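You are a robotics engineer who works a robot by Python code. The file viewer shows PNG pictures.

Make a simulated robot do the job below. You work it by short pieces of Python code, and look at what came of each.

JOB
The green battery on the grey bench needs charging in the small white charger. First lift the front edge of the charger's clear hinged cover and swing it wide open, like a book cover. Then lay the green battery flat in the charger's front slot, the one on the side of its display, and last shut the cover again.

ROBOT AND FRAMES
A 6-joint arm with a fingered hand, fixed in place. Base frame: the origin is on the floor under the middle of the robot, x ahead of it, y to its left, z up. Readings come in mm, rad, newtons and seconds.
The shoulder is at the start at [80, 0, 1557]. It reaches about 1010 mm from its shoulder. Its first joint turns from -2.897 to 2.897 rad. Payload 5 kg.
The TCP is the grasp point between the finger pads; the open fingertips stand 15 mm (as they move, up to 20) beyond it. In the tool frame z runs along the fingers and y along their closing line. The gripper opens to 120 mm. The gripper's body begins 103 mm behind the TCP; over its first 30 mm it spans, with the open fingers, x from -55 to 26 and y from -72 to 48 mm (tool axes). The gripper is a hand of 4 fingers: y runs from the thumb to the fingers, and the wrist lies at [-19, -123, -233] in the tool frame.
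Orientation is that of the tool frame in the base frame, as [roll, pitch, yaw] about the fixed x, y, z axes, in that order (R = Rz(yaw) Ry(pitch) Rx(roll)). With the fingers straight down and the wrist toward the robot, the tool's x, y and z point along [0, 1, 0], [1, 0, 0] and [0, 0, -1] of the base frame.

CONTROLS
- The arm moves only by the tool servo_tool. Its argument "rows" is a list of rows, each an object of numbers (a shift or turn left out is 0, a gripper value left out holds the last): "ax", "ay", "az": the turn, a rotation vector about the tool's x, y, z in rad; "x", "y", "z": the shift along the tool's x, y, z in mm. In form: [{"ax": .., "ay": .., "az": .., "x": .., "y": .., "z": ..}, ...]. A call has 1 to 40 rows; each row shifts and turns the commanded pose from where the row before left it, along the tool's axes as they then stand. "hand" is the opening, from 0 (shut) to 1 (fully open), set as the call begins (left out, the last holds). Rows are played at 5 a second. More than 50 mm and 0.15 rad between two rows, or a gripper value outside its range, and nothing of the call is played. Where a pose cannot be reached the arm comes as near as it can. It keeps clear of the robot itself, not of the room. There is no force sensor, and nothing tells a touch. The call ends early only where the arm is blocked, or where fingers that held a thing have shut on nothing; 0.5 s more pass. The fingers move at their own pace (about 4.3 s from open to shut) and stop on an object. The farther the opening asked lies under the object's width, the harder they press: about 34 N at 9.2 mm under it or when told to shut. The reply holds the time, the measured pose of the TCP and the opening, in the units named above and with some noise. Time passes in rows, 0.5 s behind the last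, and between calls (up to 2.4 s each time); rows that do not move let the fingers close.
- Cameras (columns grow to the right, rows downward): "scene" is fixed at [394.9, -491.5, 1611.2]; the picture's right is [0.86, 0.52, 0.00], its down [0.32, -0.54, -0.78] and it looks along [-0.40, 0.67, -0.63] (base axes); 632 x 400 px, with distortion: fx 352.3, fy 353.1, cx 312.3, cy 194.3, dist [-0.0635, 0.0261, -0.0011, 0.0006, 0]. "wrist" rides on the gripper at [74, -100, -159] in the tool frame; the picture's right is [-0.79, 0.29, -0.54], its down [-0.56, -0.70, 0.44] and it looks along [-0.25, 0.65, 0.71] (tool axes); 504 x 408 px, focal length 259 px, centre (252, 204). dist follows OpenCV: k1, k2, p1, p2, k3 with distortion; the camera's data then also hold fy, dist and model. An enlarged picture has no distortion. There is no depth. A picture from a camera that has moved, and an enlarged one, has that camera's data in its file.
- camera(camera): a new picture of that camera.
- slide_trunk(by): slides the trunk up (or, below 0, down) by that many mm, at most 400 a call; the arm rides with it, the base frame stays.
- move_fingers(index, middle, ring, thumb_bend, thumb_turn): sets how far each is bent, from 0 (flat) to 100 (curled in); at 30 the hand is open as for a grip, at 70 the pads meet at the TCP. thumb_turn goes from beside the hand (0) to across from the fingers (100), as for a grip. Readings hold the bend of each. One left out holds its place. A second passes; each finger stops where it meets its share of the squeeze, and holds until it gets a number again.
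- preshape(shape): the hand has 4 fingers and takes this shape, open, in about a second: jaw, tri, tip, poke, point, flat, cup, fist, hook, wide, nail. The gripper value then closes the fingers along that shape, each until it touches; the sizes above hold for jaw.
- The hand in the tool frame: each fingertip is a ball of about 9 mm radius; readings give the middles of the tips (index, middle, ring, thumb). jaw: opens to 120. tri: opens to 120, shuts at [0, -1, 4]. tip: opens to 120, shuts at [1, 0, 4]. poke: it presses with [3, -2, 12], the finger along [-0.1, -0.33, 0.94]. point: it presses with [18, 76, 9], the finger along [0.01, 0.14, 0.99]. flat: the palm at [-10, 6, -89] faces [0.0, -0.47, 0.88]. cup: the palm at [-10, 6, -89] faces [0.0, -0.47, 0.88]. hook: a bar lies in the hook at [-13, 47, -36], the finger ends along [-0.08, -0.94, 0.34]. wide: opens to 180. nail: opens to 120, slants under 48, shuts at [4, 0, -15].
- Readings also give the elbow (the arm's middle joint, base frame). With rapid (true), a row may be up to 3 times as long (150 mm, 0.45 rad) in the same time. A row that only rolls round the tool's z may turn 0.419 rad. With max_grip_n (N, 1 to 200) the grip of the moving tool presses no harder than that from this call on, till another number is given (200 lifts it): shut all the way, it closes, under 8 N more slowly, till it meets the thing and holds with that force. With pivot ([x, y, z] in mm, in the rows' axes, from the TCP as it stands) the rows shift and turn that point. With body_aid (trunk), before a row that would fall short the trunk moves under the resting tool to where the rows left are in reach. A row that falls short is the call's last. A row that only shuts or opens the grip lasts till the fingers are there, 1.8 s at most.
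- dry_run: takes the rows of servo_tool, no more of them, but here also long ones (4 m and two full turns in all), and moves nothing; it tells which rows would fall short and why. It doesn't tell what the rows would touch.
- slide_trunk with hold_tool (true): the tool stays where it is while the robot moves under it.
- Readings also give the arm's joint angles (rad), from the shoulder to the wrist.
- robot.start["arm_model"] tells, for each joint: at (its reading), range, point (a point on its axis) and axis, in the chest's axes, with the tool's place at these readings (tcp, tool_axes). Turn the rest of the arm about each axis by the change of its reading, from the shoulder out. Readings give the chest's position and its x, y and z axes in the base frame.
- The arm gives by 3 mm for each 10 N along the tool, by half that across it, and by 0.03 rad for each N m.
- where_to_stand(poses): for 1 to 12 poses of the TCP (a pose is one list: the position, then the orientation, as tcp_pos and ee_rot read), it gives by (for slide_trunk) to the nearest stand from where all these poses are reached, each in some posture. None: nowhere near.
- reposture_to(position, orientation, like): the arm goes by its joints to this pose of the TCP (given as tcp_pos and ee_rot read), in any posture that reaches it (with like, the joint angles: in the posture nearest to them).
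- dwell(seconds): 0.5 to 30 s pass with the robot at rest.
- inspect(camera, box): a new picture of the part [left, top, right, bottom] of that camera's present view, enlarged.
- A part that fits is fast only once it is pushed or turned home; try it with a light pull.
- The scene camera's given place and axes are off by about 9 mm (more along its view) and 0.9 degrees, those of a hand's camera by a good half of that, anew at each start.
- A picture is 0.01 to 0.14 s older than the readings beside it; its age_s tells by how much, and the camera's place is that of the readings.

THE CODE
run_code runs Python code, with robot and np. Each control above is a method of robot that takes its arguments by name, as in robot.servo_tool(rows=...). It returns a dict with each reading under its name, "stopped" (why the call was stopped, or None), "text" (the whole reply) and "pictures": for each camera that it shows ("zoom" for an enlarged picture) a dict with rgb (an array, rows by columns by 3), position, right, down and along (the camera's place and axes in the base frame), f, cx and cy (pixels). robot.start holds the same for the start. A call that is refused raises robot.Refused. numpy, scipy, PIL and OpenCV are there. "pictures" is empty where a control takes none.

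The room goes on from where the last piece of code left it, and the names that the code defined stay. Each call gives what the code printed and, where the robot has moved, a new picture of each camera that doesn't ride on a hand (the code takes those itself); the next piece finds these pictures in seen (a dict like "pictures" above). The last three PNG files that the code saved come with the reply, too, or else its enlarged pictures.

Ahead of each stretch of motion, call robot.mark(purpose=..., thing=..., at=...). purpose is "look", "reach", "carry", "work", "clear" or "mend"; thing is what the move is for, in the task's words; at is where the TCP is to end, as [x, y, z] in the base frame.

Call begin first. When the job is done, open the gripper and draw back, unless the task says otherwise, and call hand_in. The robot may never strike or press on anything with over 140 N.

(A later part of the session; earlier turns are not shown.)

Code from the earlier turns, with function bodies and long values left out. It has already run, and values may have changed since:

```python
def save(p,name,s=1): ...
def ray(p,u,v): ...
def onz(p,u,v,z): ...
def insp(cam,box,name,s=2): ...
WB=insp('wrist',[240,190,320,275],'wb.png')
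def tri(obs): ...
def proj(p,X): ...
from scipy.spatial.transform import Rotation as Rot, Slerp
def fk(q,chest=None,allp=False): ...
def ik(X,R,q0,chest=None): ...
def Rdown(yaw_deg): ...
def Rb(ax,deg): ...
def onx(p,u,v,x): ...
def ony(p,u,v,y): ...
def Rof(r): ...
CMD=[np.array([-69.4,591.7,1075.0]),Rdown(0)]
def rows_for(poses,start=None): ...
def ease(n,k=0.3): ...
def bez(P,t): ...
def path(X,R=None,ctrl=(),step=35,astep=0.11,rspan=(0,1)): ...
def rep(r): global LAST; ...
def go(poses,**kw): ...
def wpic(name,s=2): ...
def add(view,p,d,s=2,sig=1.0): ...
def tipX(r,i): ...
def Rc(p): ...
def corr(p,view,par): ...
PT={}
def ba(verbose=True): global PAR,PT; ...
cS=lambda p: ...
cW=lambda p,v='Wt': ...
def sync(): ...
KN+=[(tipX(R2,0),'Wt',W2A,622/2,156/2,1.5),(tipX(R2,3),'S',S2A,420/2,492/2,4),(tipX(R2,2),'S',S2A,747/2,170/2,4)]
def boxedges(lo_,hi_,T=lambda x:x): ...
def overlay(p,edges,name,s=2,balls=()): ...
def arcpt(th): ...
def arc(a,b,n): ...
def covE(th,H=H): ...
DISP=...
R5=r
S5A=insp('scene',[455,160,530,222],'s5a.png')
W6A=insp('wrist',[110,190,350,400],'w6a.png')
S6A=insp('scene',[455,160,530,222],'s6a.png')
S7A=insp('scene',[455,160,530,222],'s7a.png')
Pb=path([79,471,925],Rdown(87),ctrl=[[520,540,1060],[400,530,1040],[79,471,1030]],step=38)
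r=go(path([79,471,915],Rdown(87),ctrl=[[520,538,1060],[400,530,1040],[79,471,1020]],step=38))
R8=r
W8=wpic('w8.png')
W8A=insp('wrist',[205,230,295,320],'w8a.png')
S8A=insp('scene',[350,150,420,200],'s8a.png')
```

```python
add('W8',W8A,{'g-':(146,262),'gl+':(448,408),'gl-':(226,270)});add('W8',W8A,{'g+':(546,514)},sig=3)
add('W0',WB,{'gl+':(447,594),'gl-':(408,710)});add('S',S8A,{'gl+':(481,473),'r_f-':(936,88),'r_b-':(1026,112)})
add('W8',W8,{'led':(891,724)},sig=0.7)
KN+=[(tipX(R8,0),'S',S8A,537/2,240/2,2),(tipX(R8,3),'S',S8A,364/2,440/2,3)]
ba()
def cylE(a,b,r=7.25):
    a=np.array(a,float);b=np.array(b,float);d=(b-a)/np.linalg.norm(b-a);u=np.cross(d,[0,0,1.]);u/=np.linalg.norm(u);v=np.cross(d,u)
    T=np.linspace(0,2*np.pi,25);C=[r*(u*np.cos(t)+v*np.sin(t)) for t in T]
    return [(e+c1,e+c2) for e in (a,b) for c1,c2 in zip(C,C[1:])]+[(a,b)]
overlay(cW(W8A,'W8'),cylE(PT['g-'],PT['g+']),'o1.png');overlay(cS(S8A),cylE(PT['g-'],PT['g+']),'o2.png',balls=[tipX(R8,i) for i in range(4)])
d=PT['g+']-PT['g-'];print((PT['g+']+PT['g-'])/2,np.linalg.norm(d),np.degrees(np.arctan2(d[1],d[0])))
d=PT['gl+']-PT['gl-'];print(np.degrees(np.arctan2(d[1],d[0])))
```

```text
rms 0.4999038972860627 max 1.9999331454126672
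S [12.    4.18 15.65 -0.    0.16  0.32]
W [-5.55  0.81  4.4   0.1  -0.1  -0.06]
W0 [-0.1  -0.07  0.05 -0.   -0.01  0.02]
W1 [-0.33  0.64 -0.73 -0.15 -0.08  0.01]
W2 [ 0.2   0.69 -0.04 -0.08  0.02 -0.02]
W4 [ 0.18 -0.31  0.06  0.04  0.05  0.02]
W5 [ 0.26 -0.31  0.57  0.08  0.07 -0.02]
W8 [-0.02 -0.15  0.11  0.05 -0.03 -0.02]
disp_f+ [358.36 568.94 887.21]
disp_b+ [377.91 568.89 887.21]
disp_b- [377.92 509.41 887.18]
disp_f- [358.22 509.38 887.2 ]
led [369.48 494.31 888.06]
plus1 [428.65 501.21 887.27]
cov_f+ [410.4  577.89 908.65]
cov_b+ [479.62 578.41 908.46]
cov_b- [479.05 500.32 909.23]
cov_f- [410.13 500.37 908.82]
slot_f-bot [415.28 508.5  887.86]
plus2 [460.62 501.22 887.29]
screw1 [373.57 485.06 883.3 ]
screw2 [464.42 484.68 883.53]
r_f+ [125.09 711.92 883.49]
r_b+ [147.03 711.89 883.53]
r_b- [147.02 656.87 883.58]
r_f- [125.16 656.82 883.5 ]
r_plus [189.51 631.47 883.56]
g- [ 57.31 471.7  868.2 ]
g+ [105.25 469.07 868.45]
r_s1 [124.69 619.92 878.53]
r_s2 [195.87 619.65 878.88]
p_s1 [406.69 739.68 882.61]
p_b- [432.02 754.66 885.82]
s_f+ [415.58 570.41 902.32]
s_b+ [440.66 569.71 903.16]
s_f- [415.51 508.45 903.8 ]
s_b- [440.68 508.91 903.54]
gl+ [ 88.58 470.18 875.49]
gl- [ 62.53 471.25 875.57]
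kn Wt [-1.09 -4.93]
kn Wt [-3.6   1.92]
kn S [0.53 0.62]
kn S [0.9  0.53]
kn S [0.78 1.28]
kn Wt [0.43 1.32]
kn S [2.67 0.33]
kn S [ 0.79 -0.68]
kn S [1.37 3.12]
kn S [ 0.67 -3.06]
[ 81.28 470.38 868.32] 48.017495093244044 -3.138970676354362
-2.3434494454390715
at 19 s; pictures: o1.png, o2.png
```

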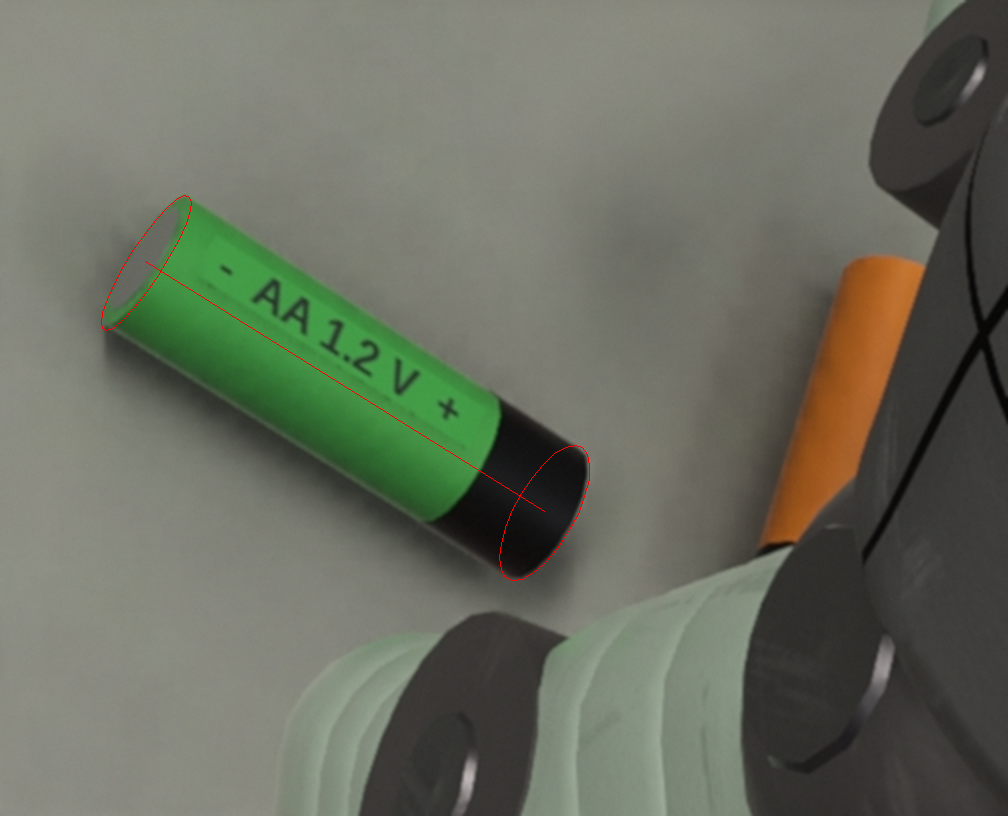

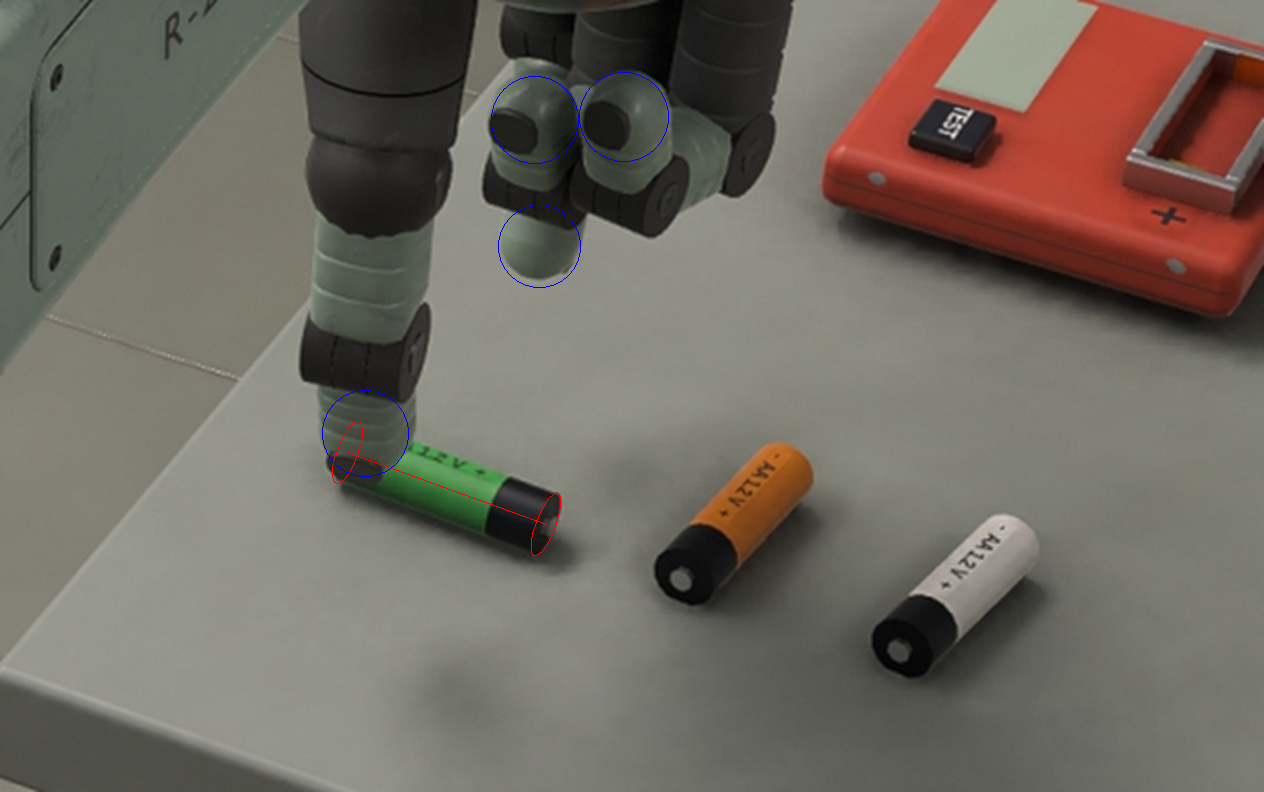

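```python
CMD[0]=np.array(R8['tcp_pos'])+[-0.3,0.4,0.2];CMD[1]=Rof(R8)
robot.mark(purpose='reach',thing="green battery",at=[81.7,470.6,877])
r=go(path([81.7,470.6,877],Rdown(87),step=9),hand=0.26);R9=r
W9A=insp('wrist',[215,205,315,305],'w9a.png')
S9A=insp('scene',[350,160,405,198],'s9a.png')
overlay(cW(W9A),cylE(PT['g-'],PT['g+']),'w9a.png',balls=[tipX(r,0),tipX(r,3)]);overlay(cS(S9A),cylE(PT['g-'],PT['g+']),'s9a.png',balls=[tipX(r,0),tipX(r,3)])
print(tipX(r,0),tipX(r,3))
```

```text
t 20.6 stop None tcp [81.5, 471.1, 876.8] err [-0.2  0.5 -0.2] rot err deg [ 0.2  -0.13 -0.53] 
 w 31.5 [59.0, 93.0, 95.0, 60.0, 100.0] [[0.4, 23.7, 4.8], [-10.7, -4.8, -55.8], [-33.4, -8.8, -65.8], [0.0, -24.9, 2.5]] 
 q [-1.532, -0.08, 0.0, 1.653, -0.019, -0.925, 0.026] [-0.4, -0.2, 1556.6]
w9a.png (408, 504, 3) 1057.1 199.0 -4.1
s9a.png (396, 632, 3) 3658.2 -363.1 356.7
[ 82.57 494.8  872.08] [ 79.97 446.26 874.21]
at 21 s; pictures: scene, w9a.png, s9a.png
```

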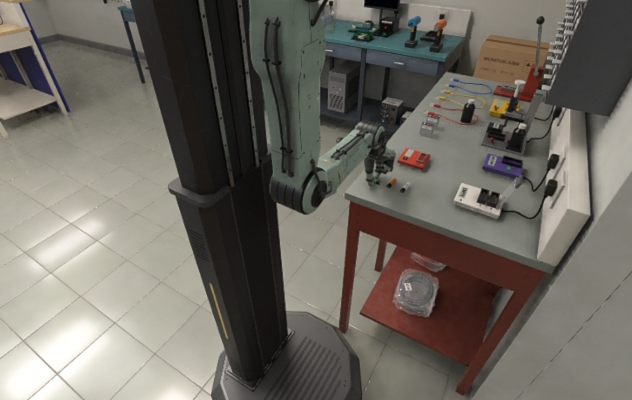

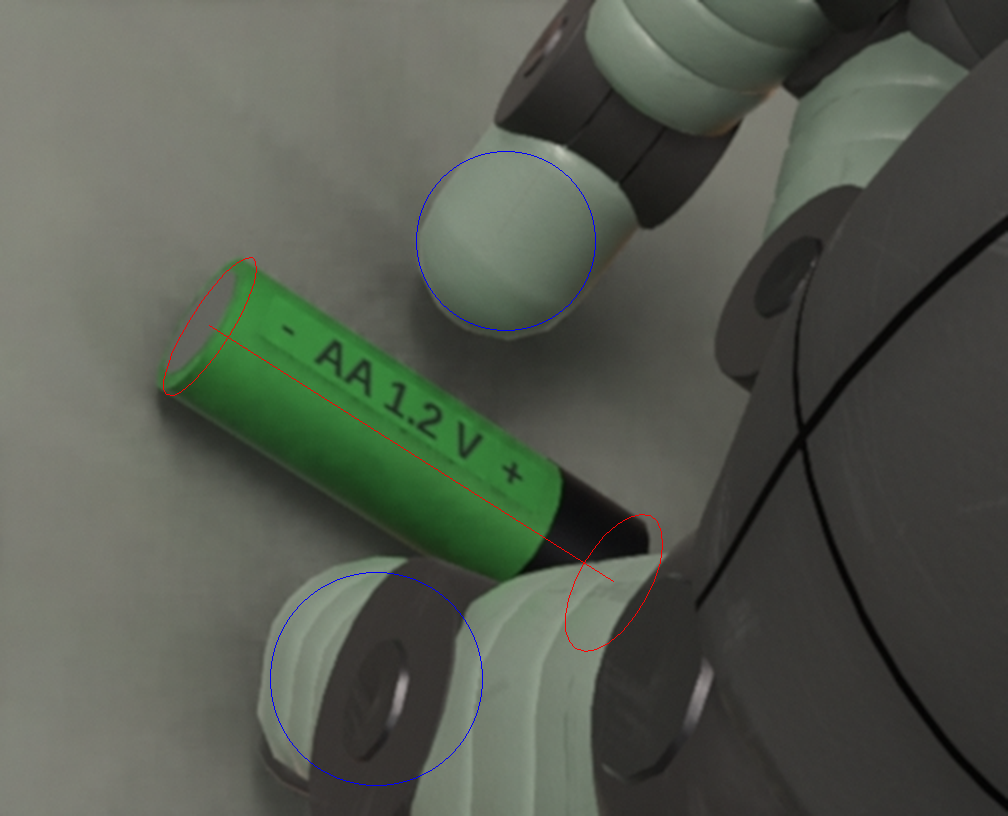

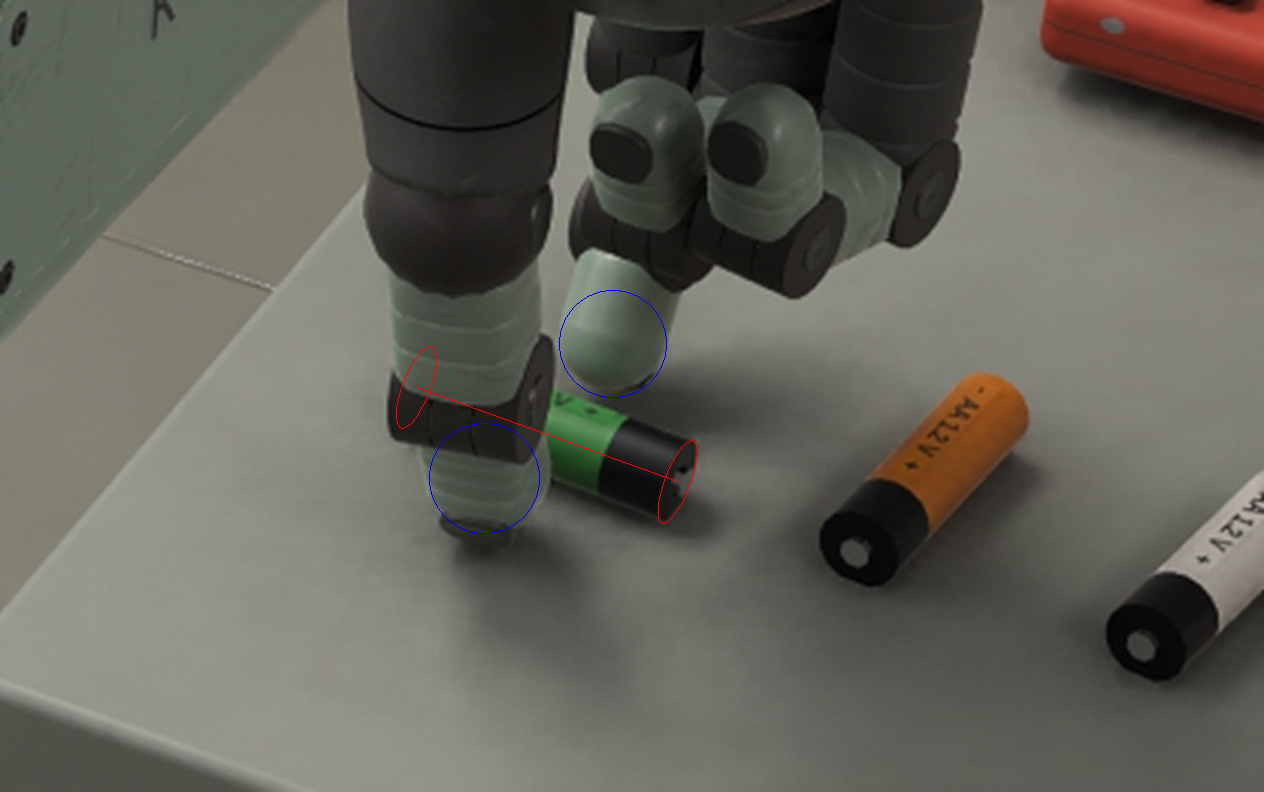

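```python
robot.mark(purpose='reach',thing="green battery",at=[81.7,470.6,876.3])
X=CMD[0]+[0,0,-0.7]
r=go([(X,CMD[1]),(X,CMD[1])],hand=0.0,max_grip_n=6);R10=r
W10A=insp('wrist',[215,205,315,305],'w9a.png')
S10A=insp('scene',[350,160,405,198],'s9a.png')
overlay(cW(W10A),cylE(PT['g-'],PT['g+']),'w9a.png',balls=[tipX(r,0),tipX(r,3)]);overlay(cS(S10A),cylE(PT['g-'],PT['g+']),'s9a.png',balls=[tipX(r,0),tipX(r,3)])
print(tipX(r,0),tipX(r,3))
```

```text
t 22.7 stop None tcp [82.1, 470.7, 876.7] err [0.4 0.1 0.4] rot err deg [ 0.2  -0.13 -0.53] 
 w 9.1 [66.0, 99.0, 100.0, 69.0, 100.0] [[1.9, 15.3, 5.2], [-11.5, -3.9, -65.7], [-33.2, -8.9, -74.6], [-0.1, -12.0, 5.0]] 
 q [-1.532, -0.08, 0.0, 1.651, -0.019, -0.922, 0.028] [-0.4, -0.3, 1556.6]
w9a.png (408, 504, 3) 1057.1 199.0 -4.1
s9a.png (396, 632, 3) 3658.2 -363.1 356.7
[ 81.16 486.11 871.55] [ 81.47 458.73 871.66]
at 23 s; pictures: scene, w9a.png, s9a.png
```

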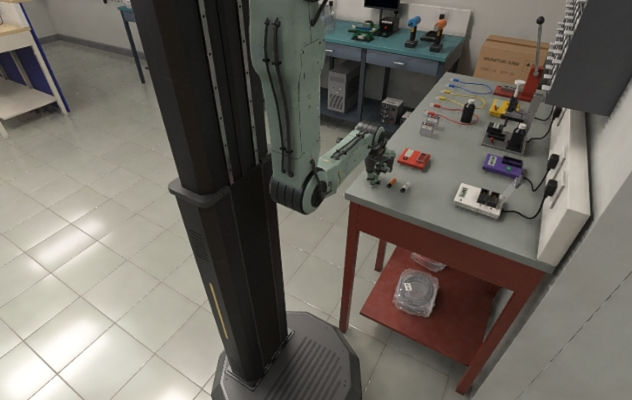

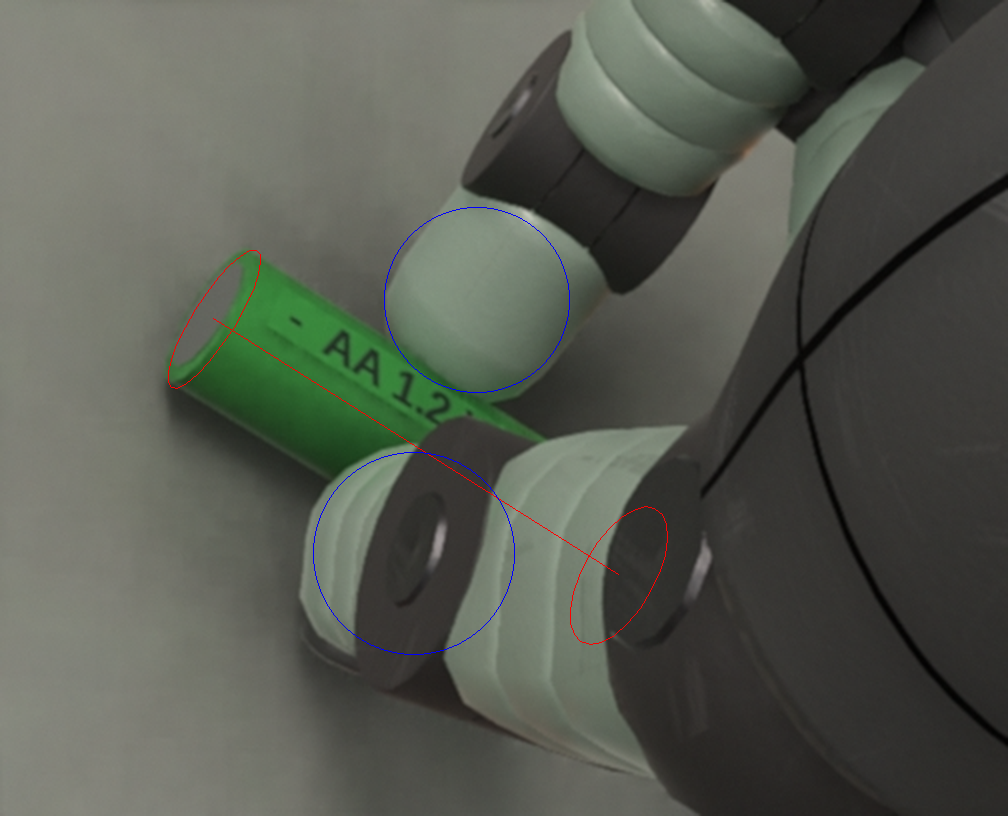

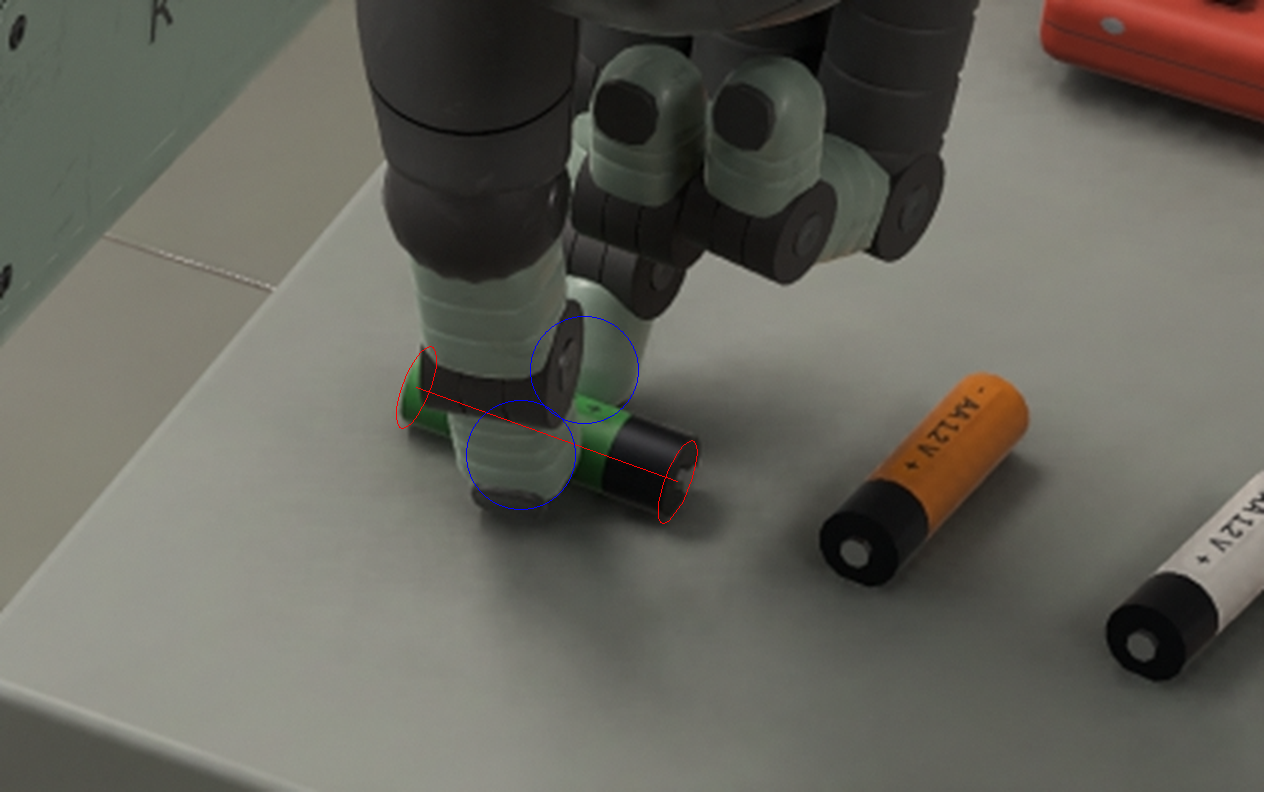

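```python
robot.mark(purpose='carry',thing="green battery",at=[427,539,918])
r=go(path(CMD[0]+[0,0,32],step=9));R11=r
W11A=insp('wrist',[215,205,315,305],'w9a.png')
S11A=insp('scene',[350,155,405,193],'s9a.png')
dz=np.array(r['tcp_pos'])-R10['tcp_pos']
overlay(cW(W11A),cylE(PT['g-']+dz,PT['g+']+dz),'w9a.png',balls=[tipX(r,0),tipX(r,3)]);overlay(cS(S11A),cylE(PT['g-']+dz,PT['g+']+dz),'s9a.png',balls=[tipX(r,0),tipX(r,3)])
```

```text
t 24.2 stop stopped in row 5: the held thing left the tool; the commanded pose is now the measured one tcp [82.2, 471.3, 907.9] err [ 0.5  0.7 -0.4] rot err deg [ 0.2  -0.13 -0.53] 
 w 0.0 [66.0, 93.0, 95.0, 70.0, 100.0] [[1.0, 9.0, 6.3], [-12.0, -4.0, -56.3], [-32.9, -7.3, -65.2], [0.3, -8.5, 3.8]] 
 q [-1.531, -0.086, 0.0, 1.749, -0.017, -1.014, 0.024] [-0.4, -0.3, 1556.6]
t: 24.2
tcp_pos: [82.2, 471.3, 907.9]
ee_rot: [3.138, 0.002, 3.08]
width: 0.0
shape: tip
bend: [66.0, 93.0, 95.0, 70.0, 100.0]
fingertips: [[1.0, 9.0, 6.3], [-12.0, -4.0, -56.3], [-32.9, -7.3, -65.2], [0.3, -8.5, 3.8]]
joint angles: [-1.531, -0.086, 0.0, 1.749, -0.017, -1.014, 0.024]
elbow: [82.0, 3.8, 1145.0]
joints allow a turn about the tool's z of: [2.269, -2.967]
trunk travel left (down, up): [-836.0, 4.0]
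chest position: [-0.4, -0.3, 1556.6]
chest axes: [[1.0, 0.0, 0.0], [0.0, 1.0, 0.0], [0.0, 0.0, 1.0]]
stopped in row 5: the held thing left the tool; the commanded pose is now the measured one
w9a.png (408, 504, 3) 1057.1 199.0 -4.1
s9a.png (396, 632, 3) 3666.6 -364.7 409.3
at 24 s; pictures: scene, w9a.png, s9a.png
```

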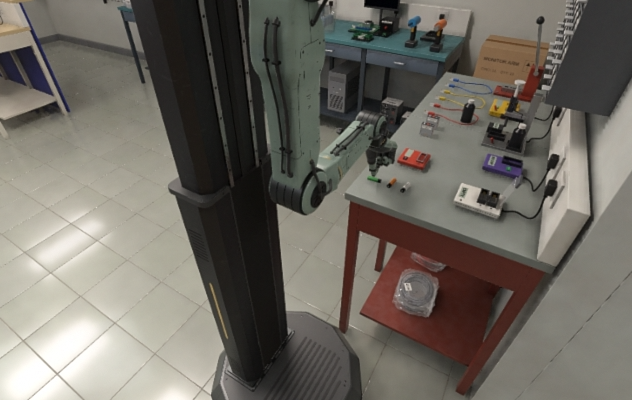

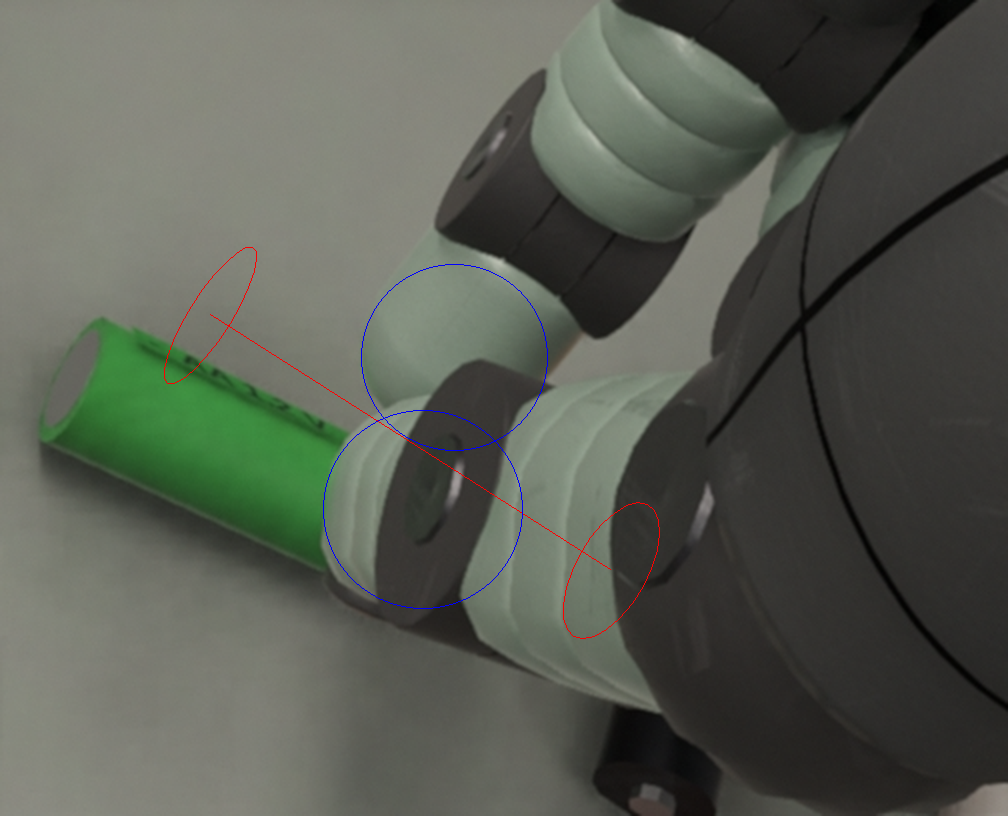

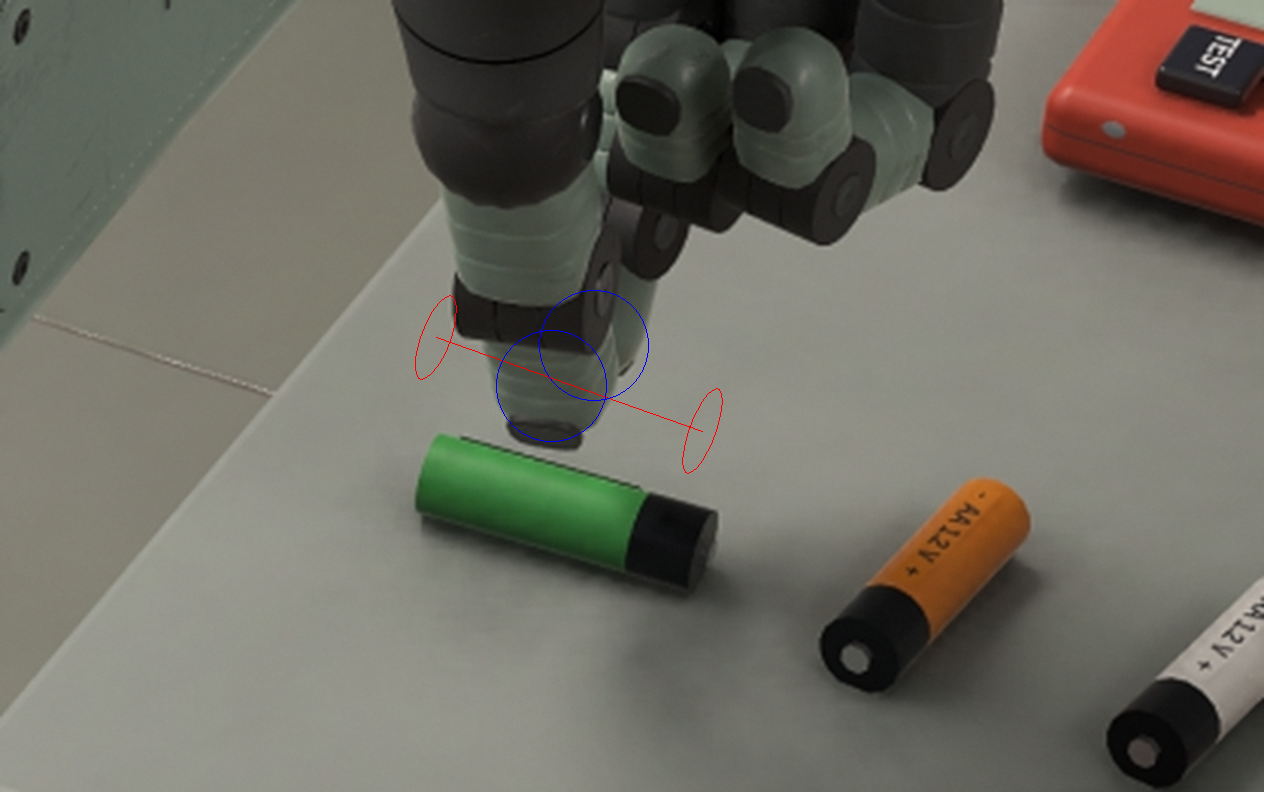

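```python
S12A=insp('scene',[358,168,392,192],'s9a.png')
W12A=insp('wrist',[205,230,275,295],'w9a.png')
print('g-',tri([(cS(S11A),433/2,474/2),(cW(W11A),72/2,380/2)]))
a=onz(cS(S11A),433/2,474/2,868.3);b=onz(cS(S11A),703/2,550/2,868.3);print(a,b,(a+b)/2,np.degrees(np.arctan2(*(b-a)[1::-1])))
a2=onz(cW(W11A),72/2,380/2,868.3);b2=onz(cW(W11A),320/2,494/2,868.3);print(a2,b2,np.degrees(np.arctan2(*(b2-a2)[1::-1])))
overlay(cS(S12A),cylE(a,b,7),'s9a.png');overlay(cW(W12A),cylE(a,b,7),'w9a.png')
```

```text
s9a.png (396, 632, 3) 5145.1 -601.5 406.5
w9a.png (408, 504, 3) 1626.3 327.3 -163.2
g- (array([ 57.39, 477.12, 868.04]), [0.7, 0.7])
[ 57.78 477.67 868.3 ] [104.95 480.75 868.3 ] [ 81.36 479.21 868.3 ] 3.731795365281797
[ 56.78 476.37 868.3 ] [ 87.55 478.72 868.3 ] 4.362800007786372
at 24 s; pictures: s9a.png, w9a.png
```

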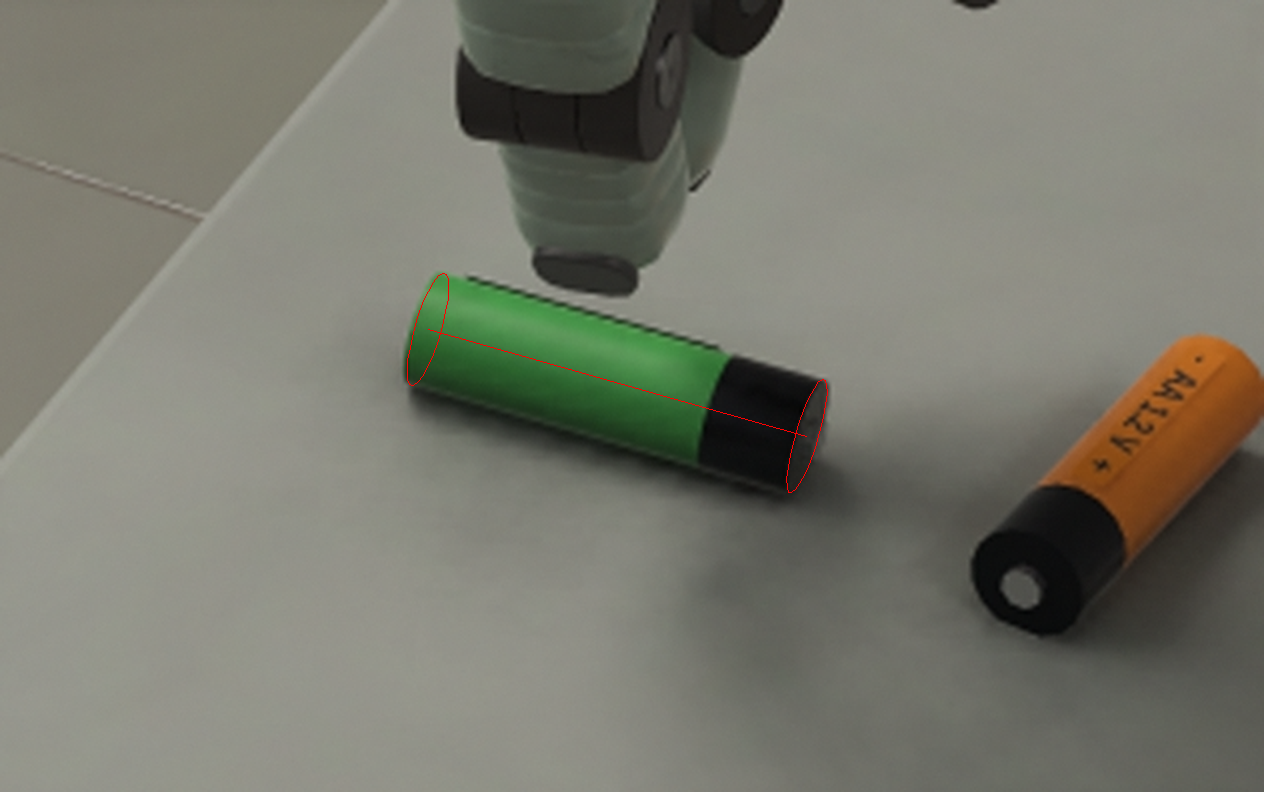

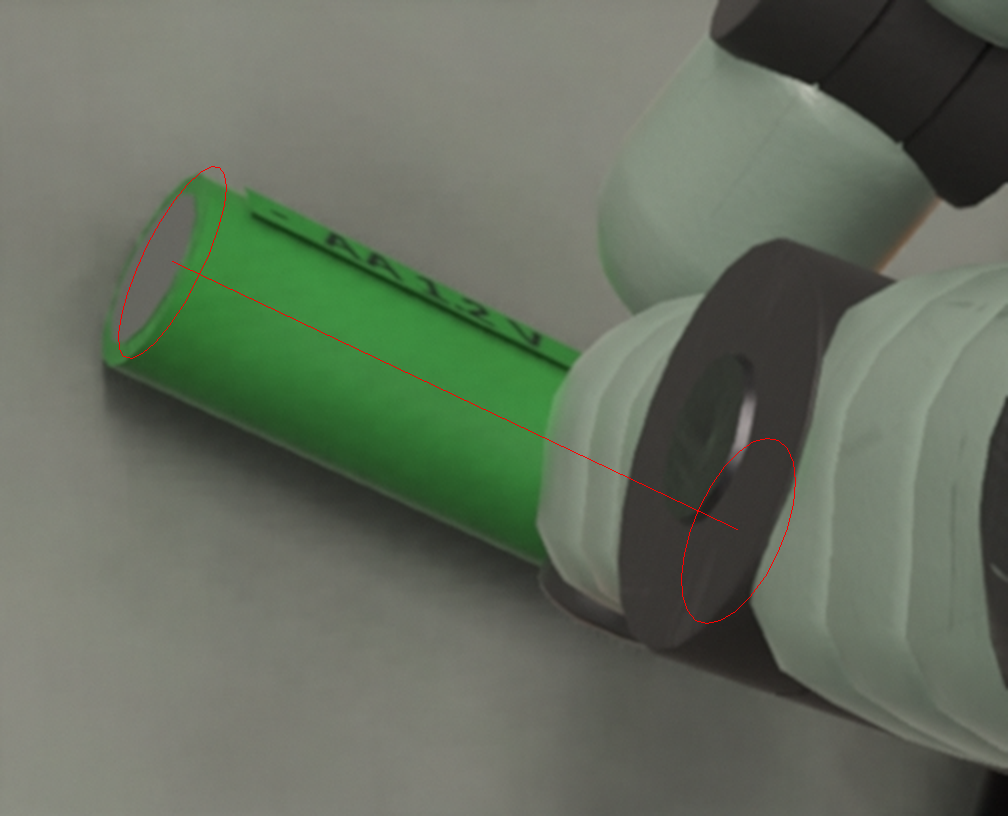

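```python
CMD[0]=np.array(R11['tcp_pos']);CMD[1]=Rof(R11)
robot.mark(purpose='mend',thing="green battery",at=[85,479,858])
r=robot.preshape(shape='nail');rep(r)
X0=CMD[0].copy();X1=np.array([85,479,896.]);sl=Slerp([0,1],Rot.from_matrix([CMD[1],Rdown(94)]))
n=14 if r['width']>80 else 5
r=go([(X0+(X1-X0)*s,sl(min(1,s)).as_matrix()) for s in ease(n)],hand=0.22);R13=r
W13A=insp('wrist',[205,195,325,315],'w9a.png')
S13A=insp('scene',[350,155,405,193],'s9a.png')
overlay(cW(W13A),cylE(a,b,7),'w9a.png',balls=[tipX(r,0),tipX(r,3)]);overlay(cS(S13A),cylE(a,b,7),'s9a.png',balls=[tipX(r,0),tipX(r,3)])
print(tipX(r,0),tipX(r,3))
```

```text
t 25.1 stop None tcp [82.2, 471.4, 907.7] err [ 0.   0.1 -0.2] rot err deg [0. 0. 0.] 
 w 112.1 [32.0, 93.0, 95.0, 32.0, 97.0] [[1.3, 62.9, 5.4], [-11.2, -4.3, -56.5], [-33.4, -7.9, -66.2], [-0.1, -65.9, 3.2]] 
 q [-1.531, -0.086, 0.0, 1.749, -0.017, -1.014, 0.024] [-0.4, -0.2, 1556.6]
t 28.2 stop None tcp [84.8, 477.8, 895.0] err [-0.2 -1.2 -1. ] rot err deg [ 0.16 -0.22  0.04] 
 w 27.3 [71.0, 93.0, 95.0, 48.0, 100.0] [[4.6, 23.3, -14.5], [-11.0, -5.5, -55.9], [-33.4, -7.9, -66.2], [2.8, -23.1, -17.7]] 
 q [-1.482, -0.054, 0.0, 1.681, 0.113, -0.99, -0.194] [-0.5, -0.3, 1556.6]
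w9a.png (408, 504, 3) 880.9 207.8 30.6
s9a.png (396, 632, 3) 3666.6 -364.7 409.3
[ 78.51 500.68 909.54] [ 83.57 454.51 912.63]
at 28 s; pictures: scene, w9a.png, s9a.png
```

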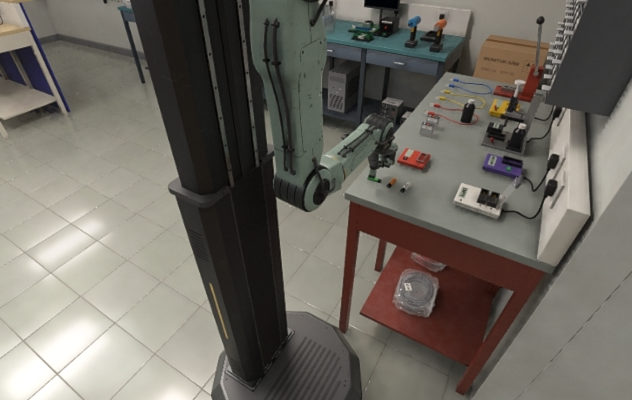

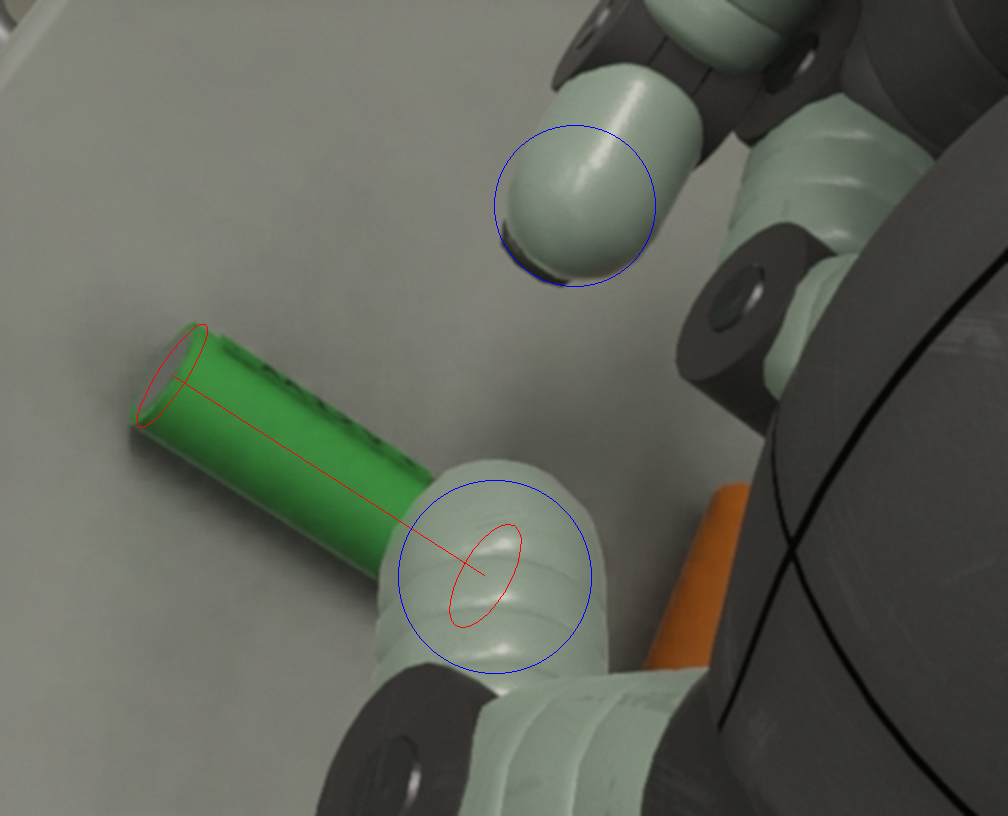

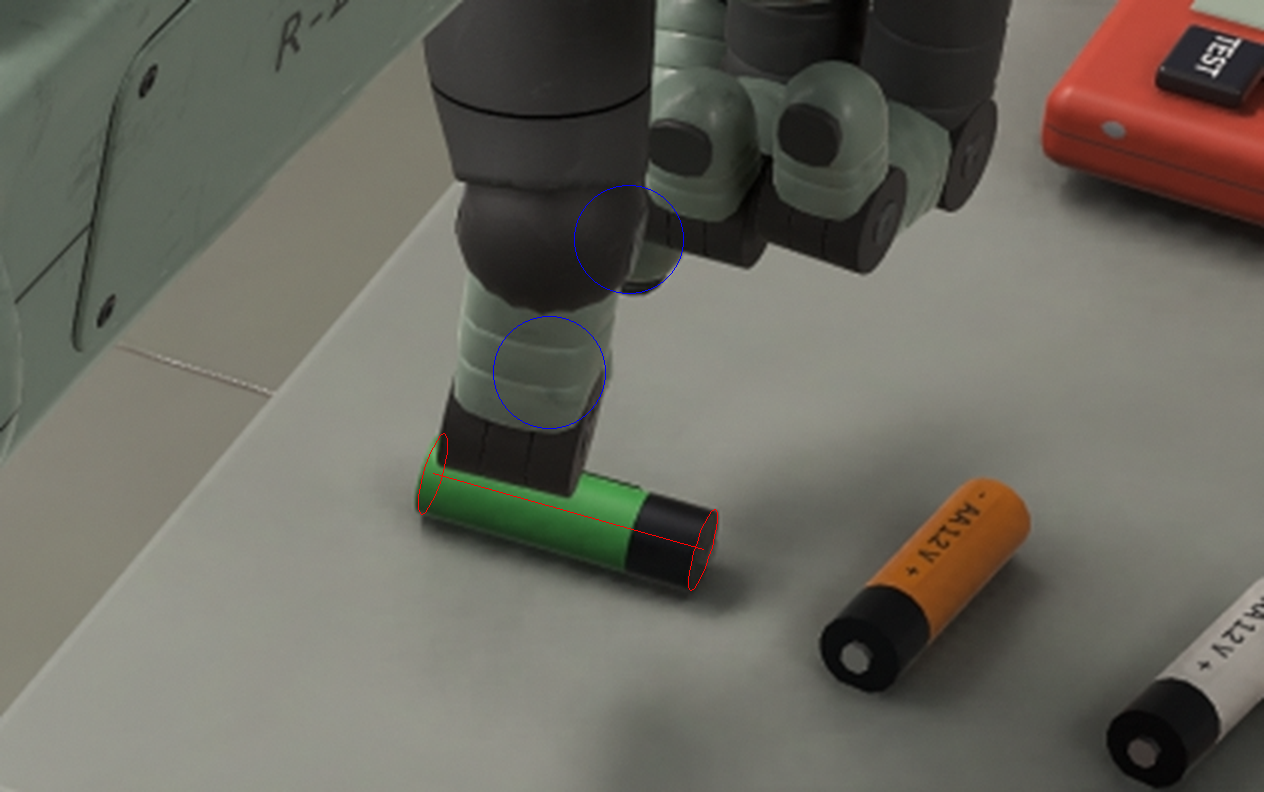

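```python
robot.mark(purpose='mend',thing="green battery",at=[85.2,479,856])
r=go(path([85.2,479.6,856.3],Rdown(94),step=9));R14=r
W14A=insp('wrist',[205,195,325,315],'w9a.png')
S14A=insp('scene',[350,160,405,198],'s9a.png')
overlay(cW(W14A),cylE(a,b,7),'w9a.png',balls=[tipX(r,0),tipX(r,3)]);overlay(cS(S14A),cylE(a,b,7),'s9a.png',balls=[tipX(r,0),tipX(r,3)])
print(tipX(r,0),tipX(r,3))
```

```text
t 29.7 stop None tcp [85.4, 477.3, 856.9] err [ 0.2 -2.3  0.6] rot err deg [ 0.16 -0.22  0.04] 
 w 27.1 [71.0, 93.0, 95.0, 48.0, 100.0] [[4.6, 23.3, -14.5], [-10.1, -5.6, -54.8], [-33.4, -7.9, -66.2], [2.8, -23.1, -17.7]] 
 q [-1.478, -0.044, 0.0, 1.553, 0.124, -0.873, -0.213] [-0.5, -0.3, 1556.6]
w9a.png (408, 504, 3) 880.9 207.8 30.6
s9a.png (396, 632, 3) 3658.2 -363.1 356.7
[ 79.11 500.18 871.44] [ 84.17 454.01 874.53]
at 30 s; pictures: scene, w9a.png, s9a.png
```

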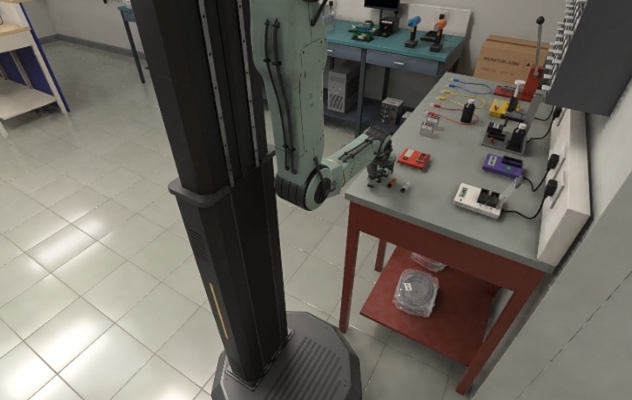

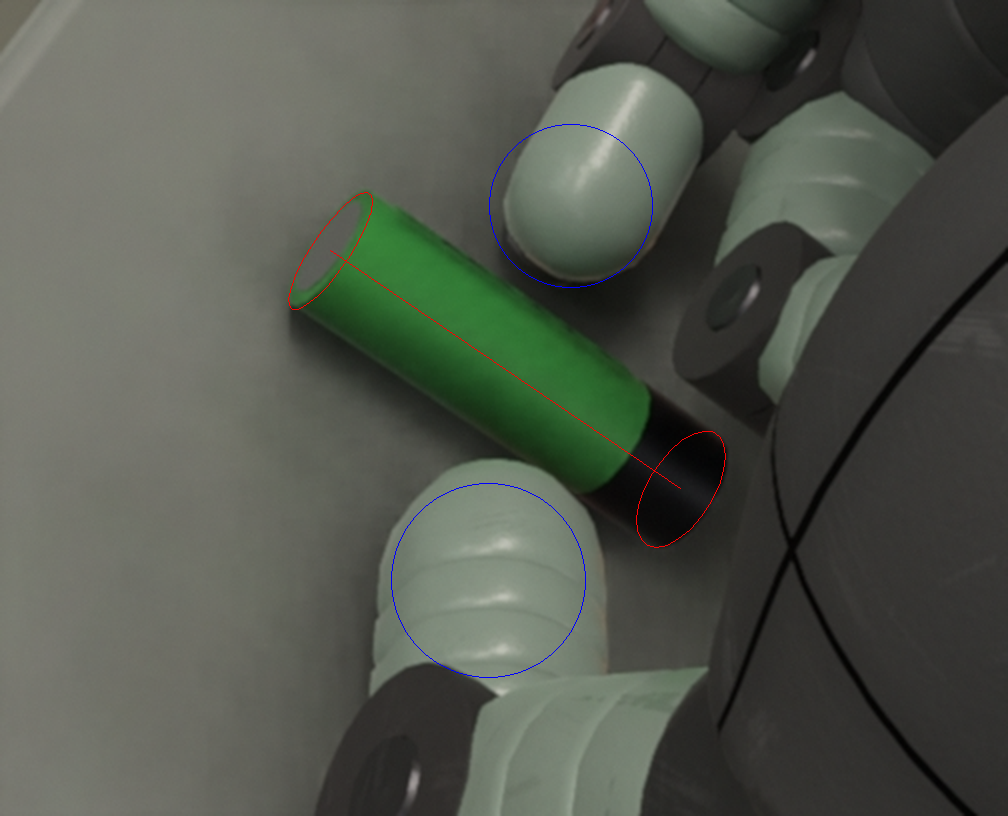

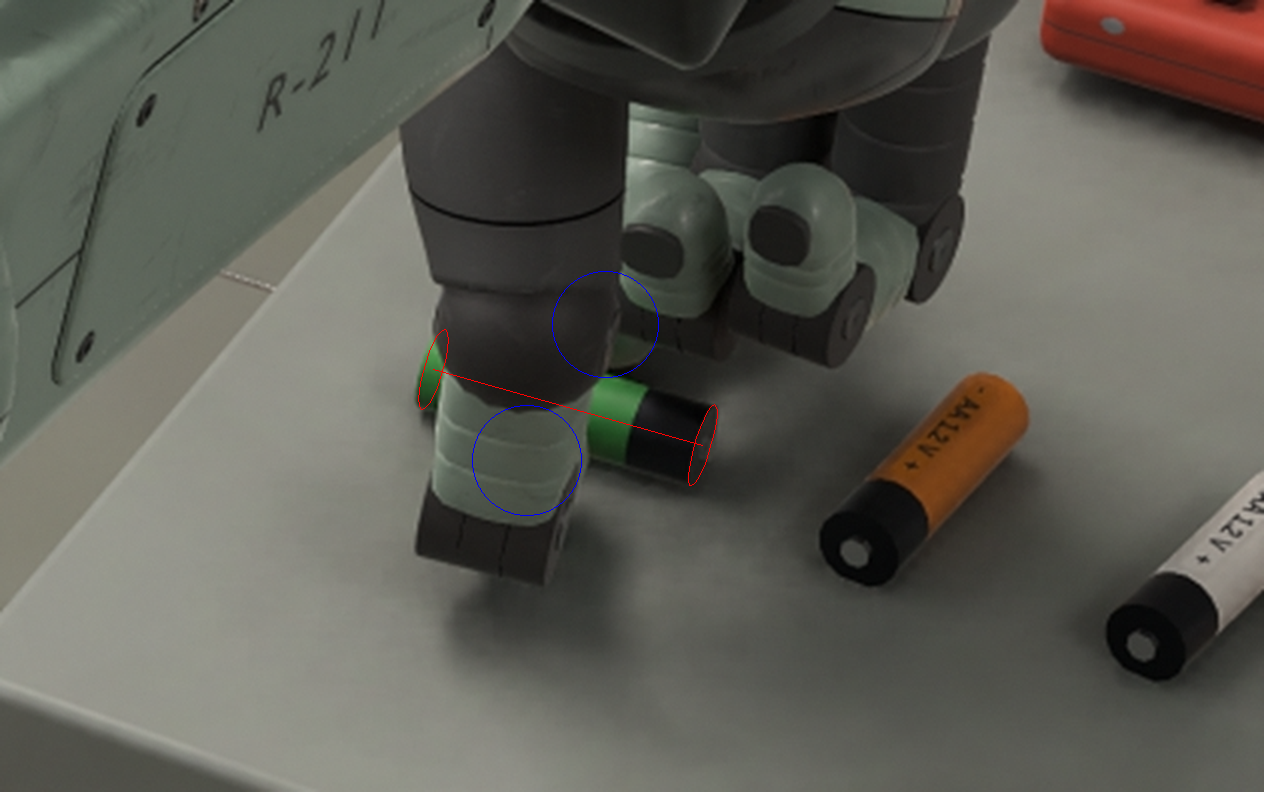

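```python
X=CMD[0]+[0,1.0,-2.8]
r=go([((X+CMD[0])/2,CMD[1]),(X,CMD[1])]);R15=r
W15A=insp('wrist',[205,195,325,315],'w9a.png')
S15A=insp('scene',[350,160,405,198],'s9a.png')
overlay(cW(W15A),cylE(a,b,7),'w9a.png',balls=[tipX(r,0),tipX(r,3)]);overlay(cS(S15A),cylE(a,b,7),'s9a.png',balls=[tipX(r,0),tipX(r,3)])
print(tipX(r,0),tipX(r,3))
```

```text
t 30.5 stop None tcp [85.5, 478.5, 854.0] err [ 0.3 -2.1  0.5] rot err deg [ 0.16 -0.22  0.04] 
 w 27.6 [71.0, 93.0, 95.0, 48.0, 100.0] [[4.6, 23.3, -14.5], [-10.1, -5.6, -54.8], [-33.4, -7.9, -66.2], [2.8, -23.1, -17.7]] 
 q [-1.48, -0.04, 0.0, 1.543, 0.124, -0.866, -0.213] [-0.4, -0.4, 1556.6]
w9a.png (408, 504, 3) 880.9 207.8 30.6
s9a.png (396, 632, 3) 3658.2 -363.1 356.7
[ 79.21 501.38 868.54] [ 84.27 455.21 871.63]
at 30 s; pictures: scene, w9a.png, s9a.png
```

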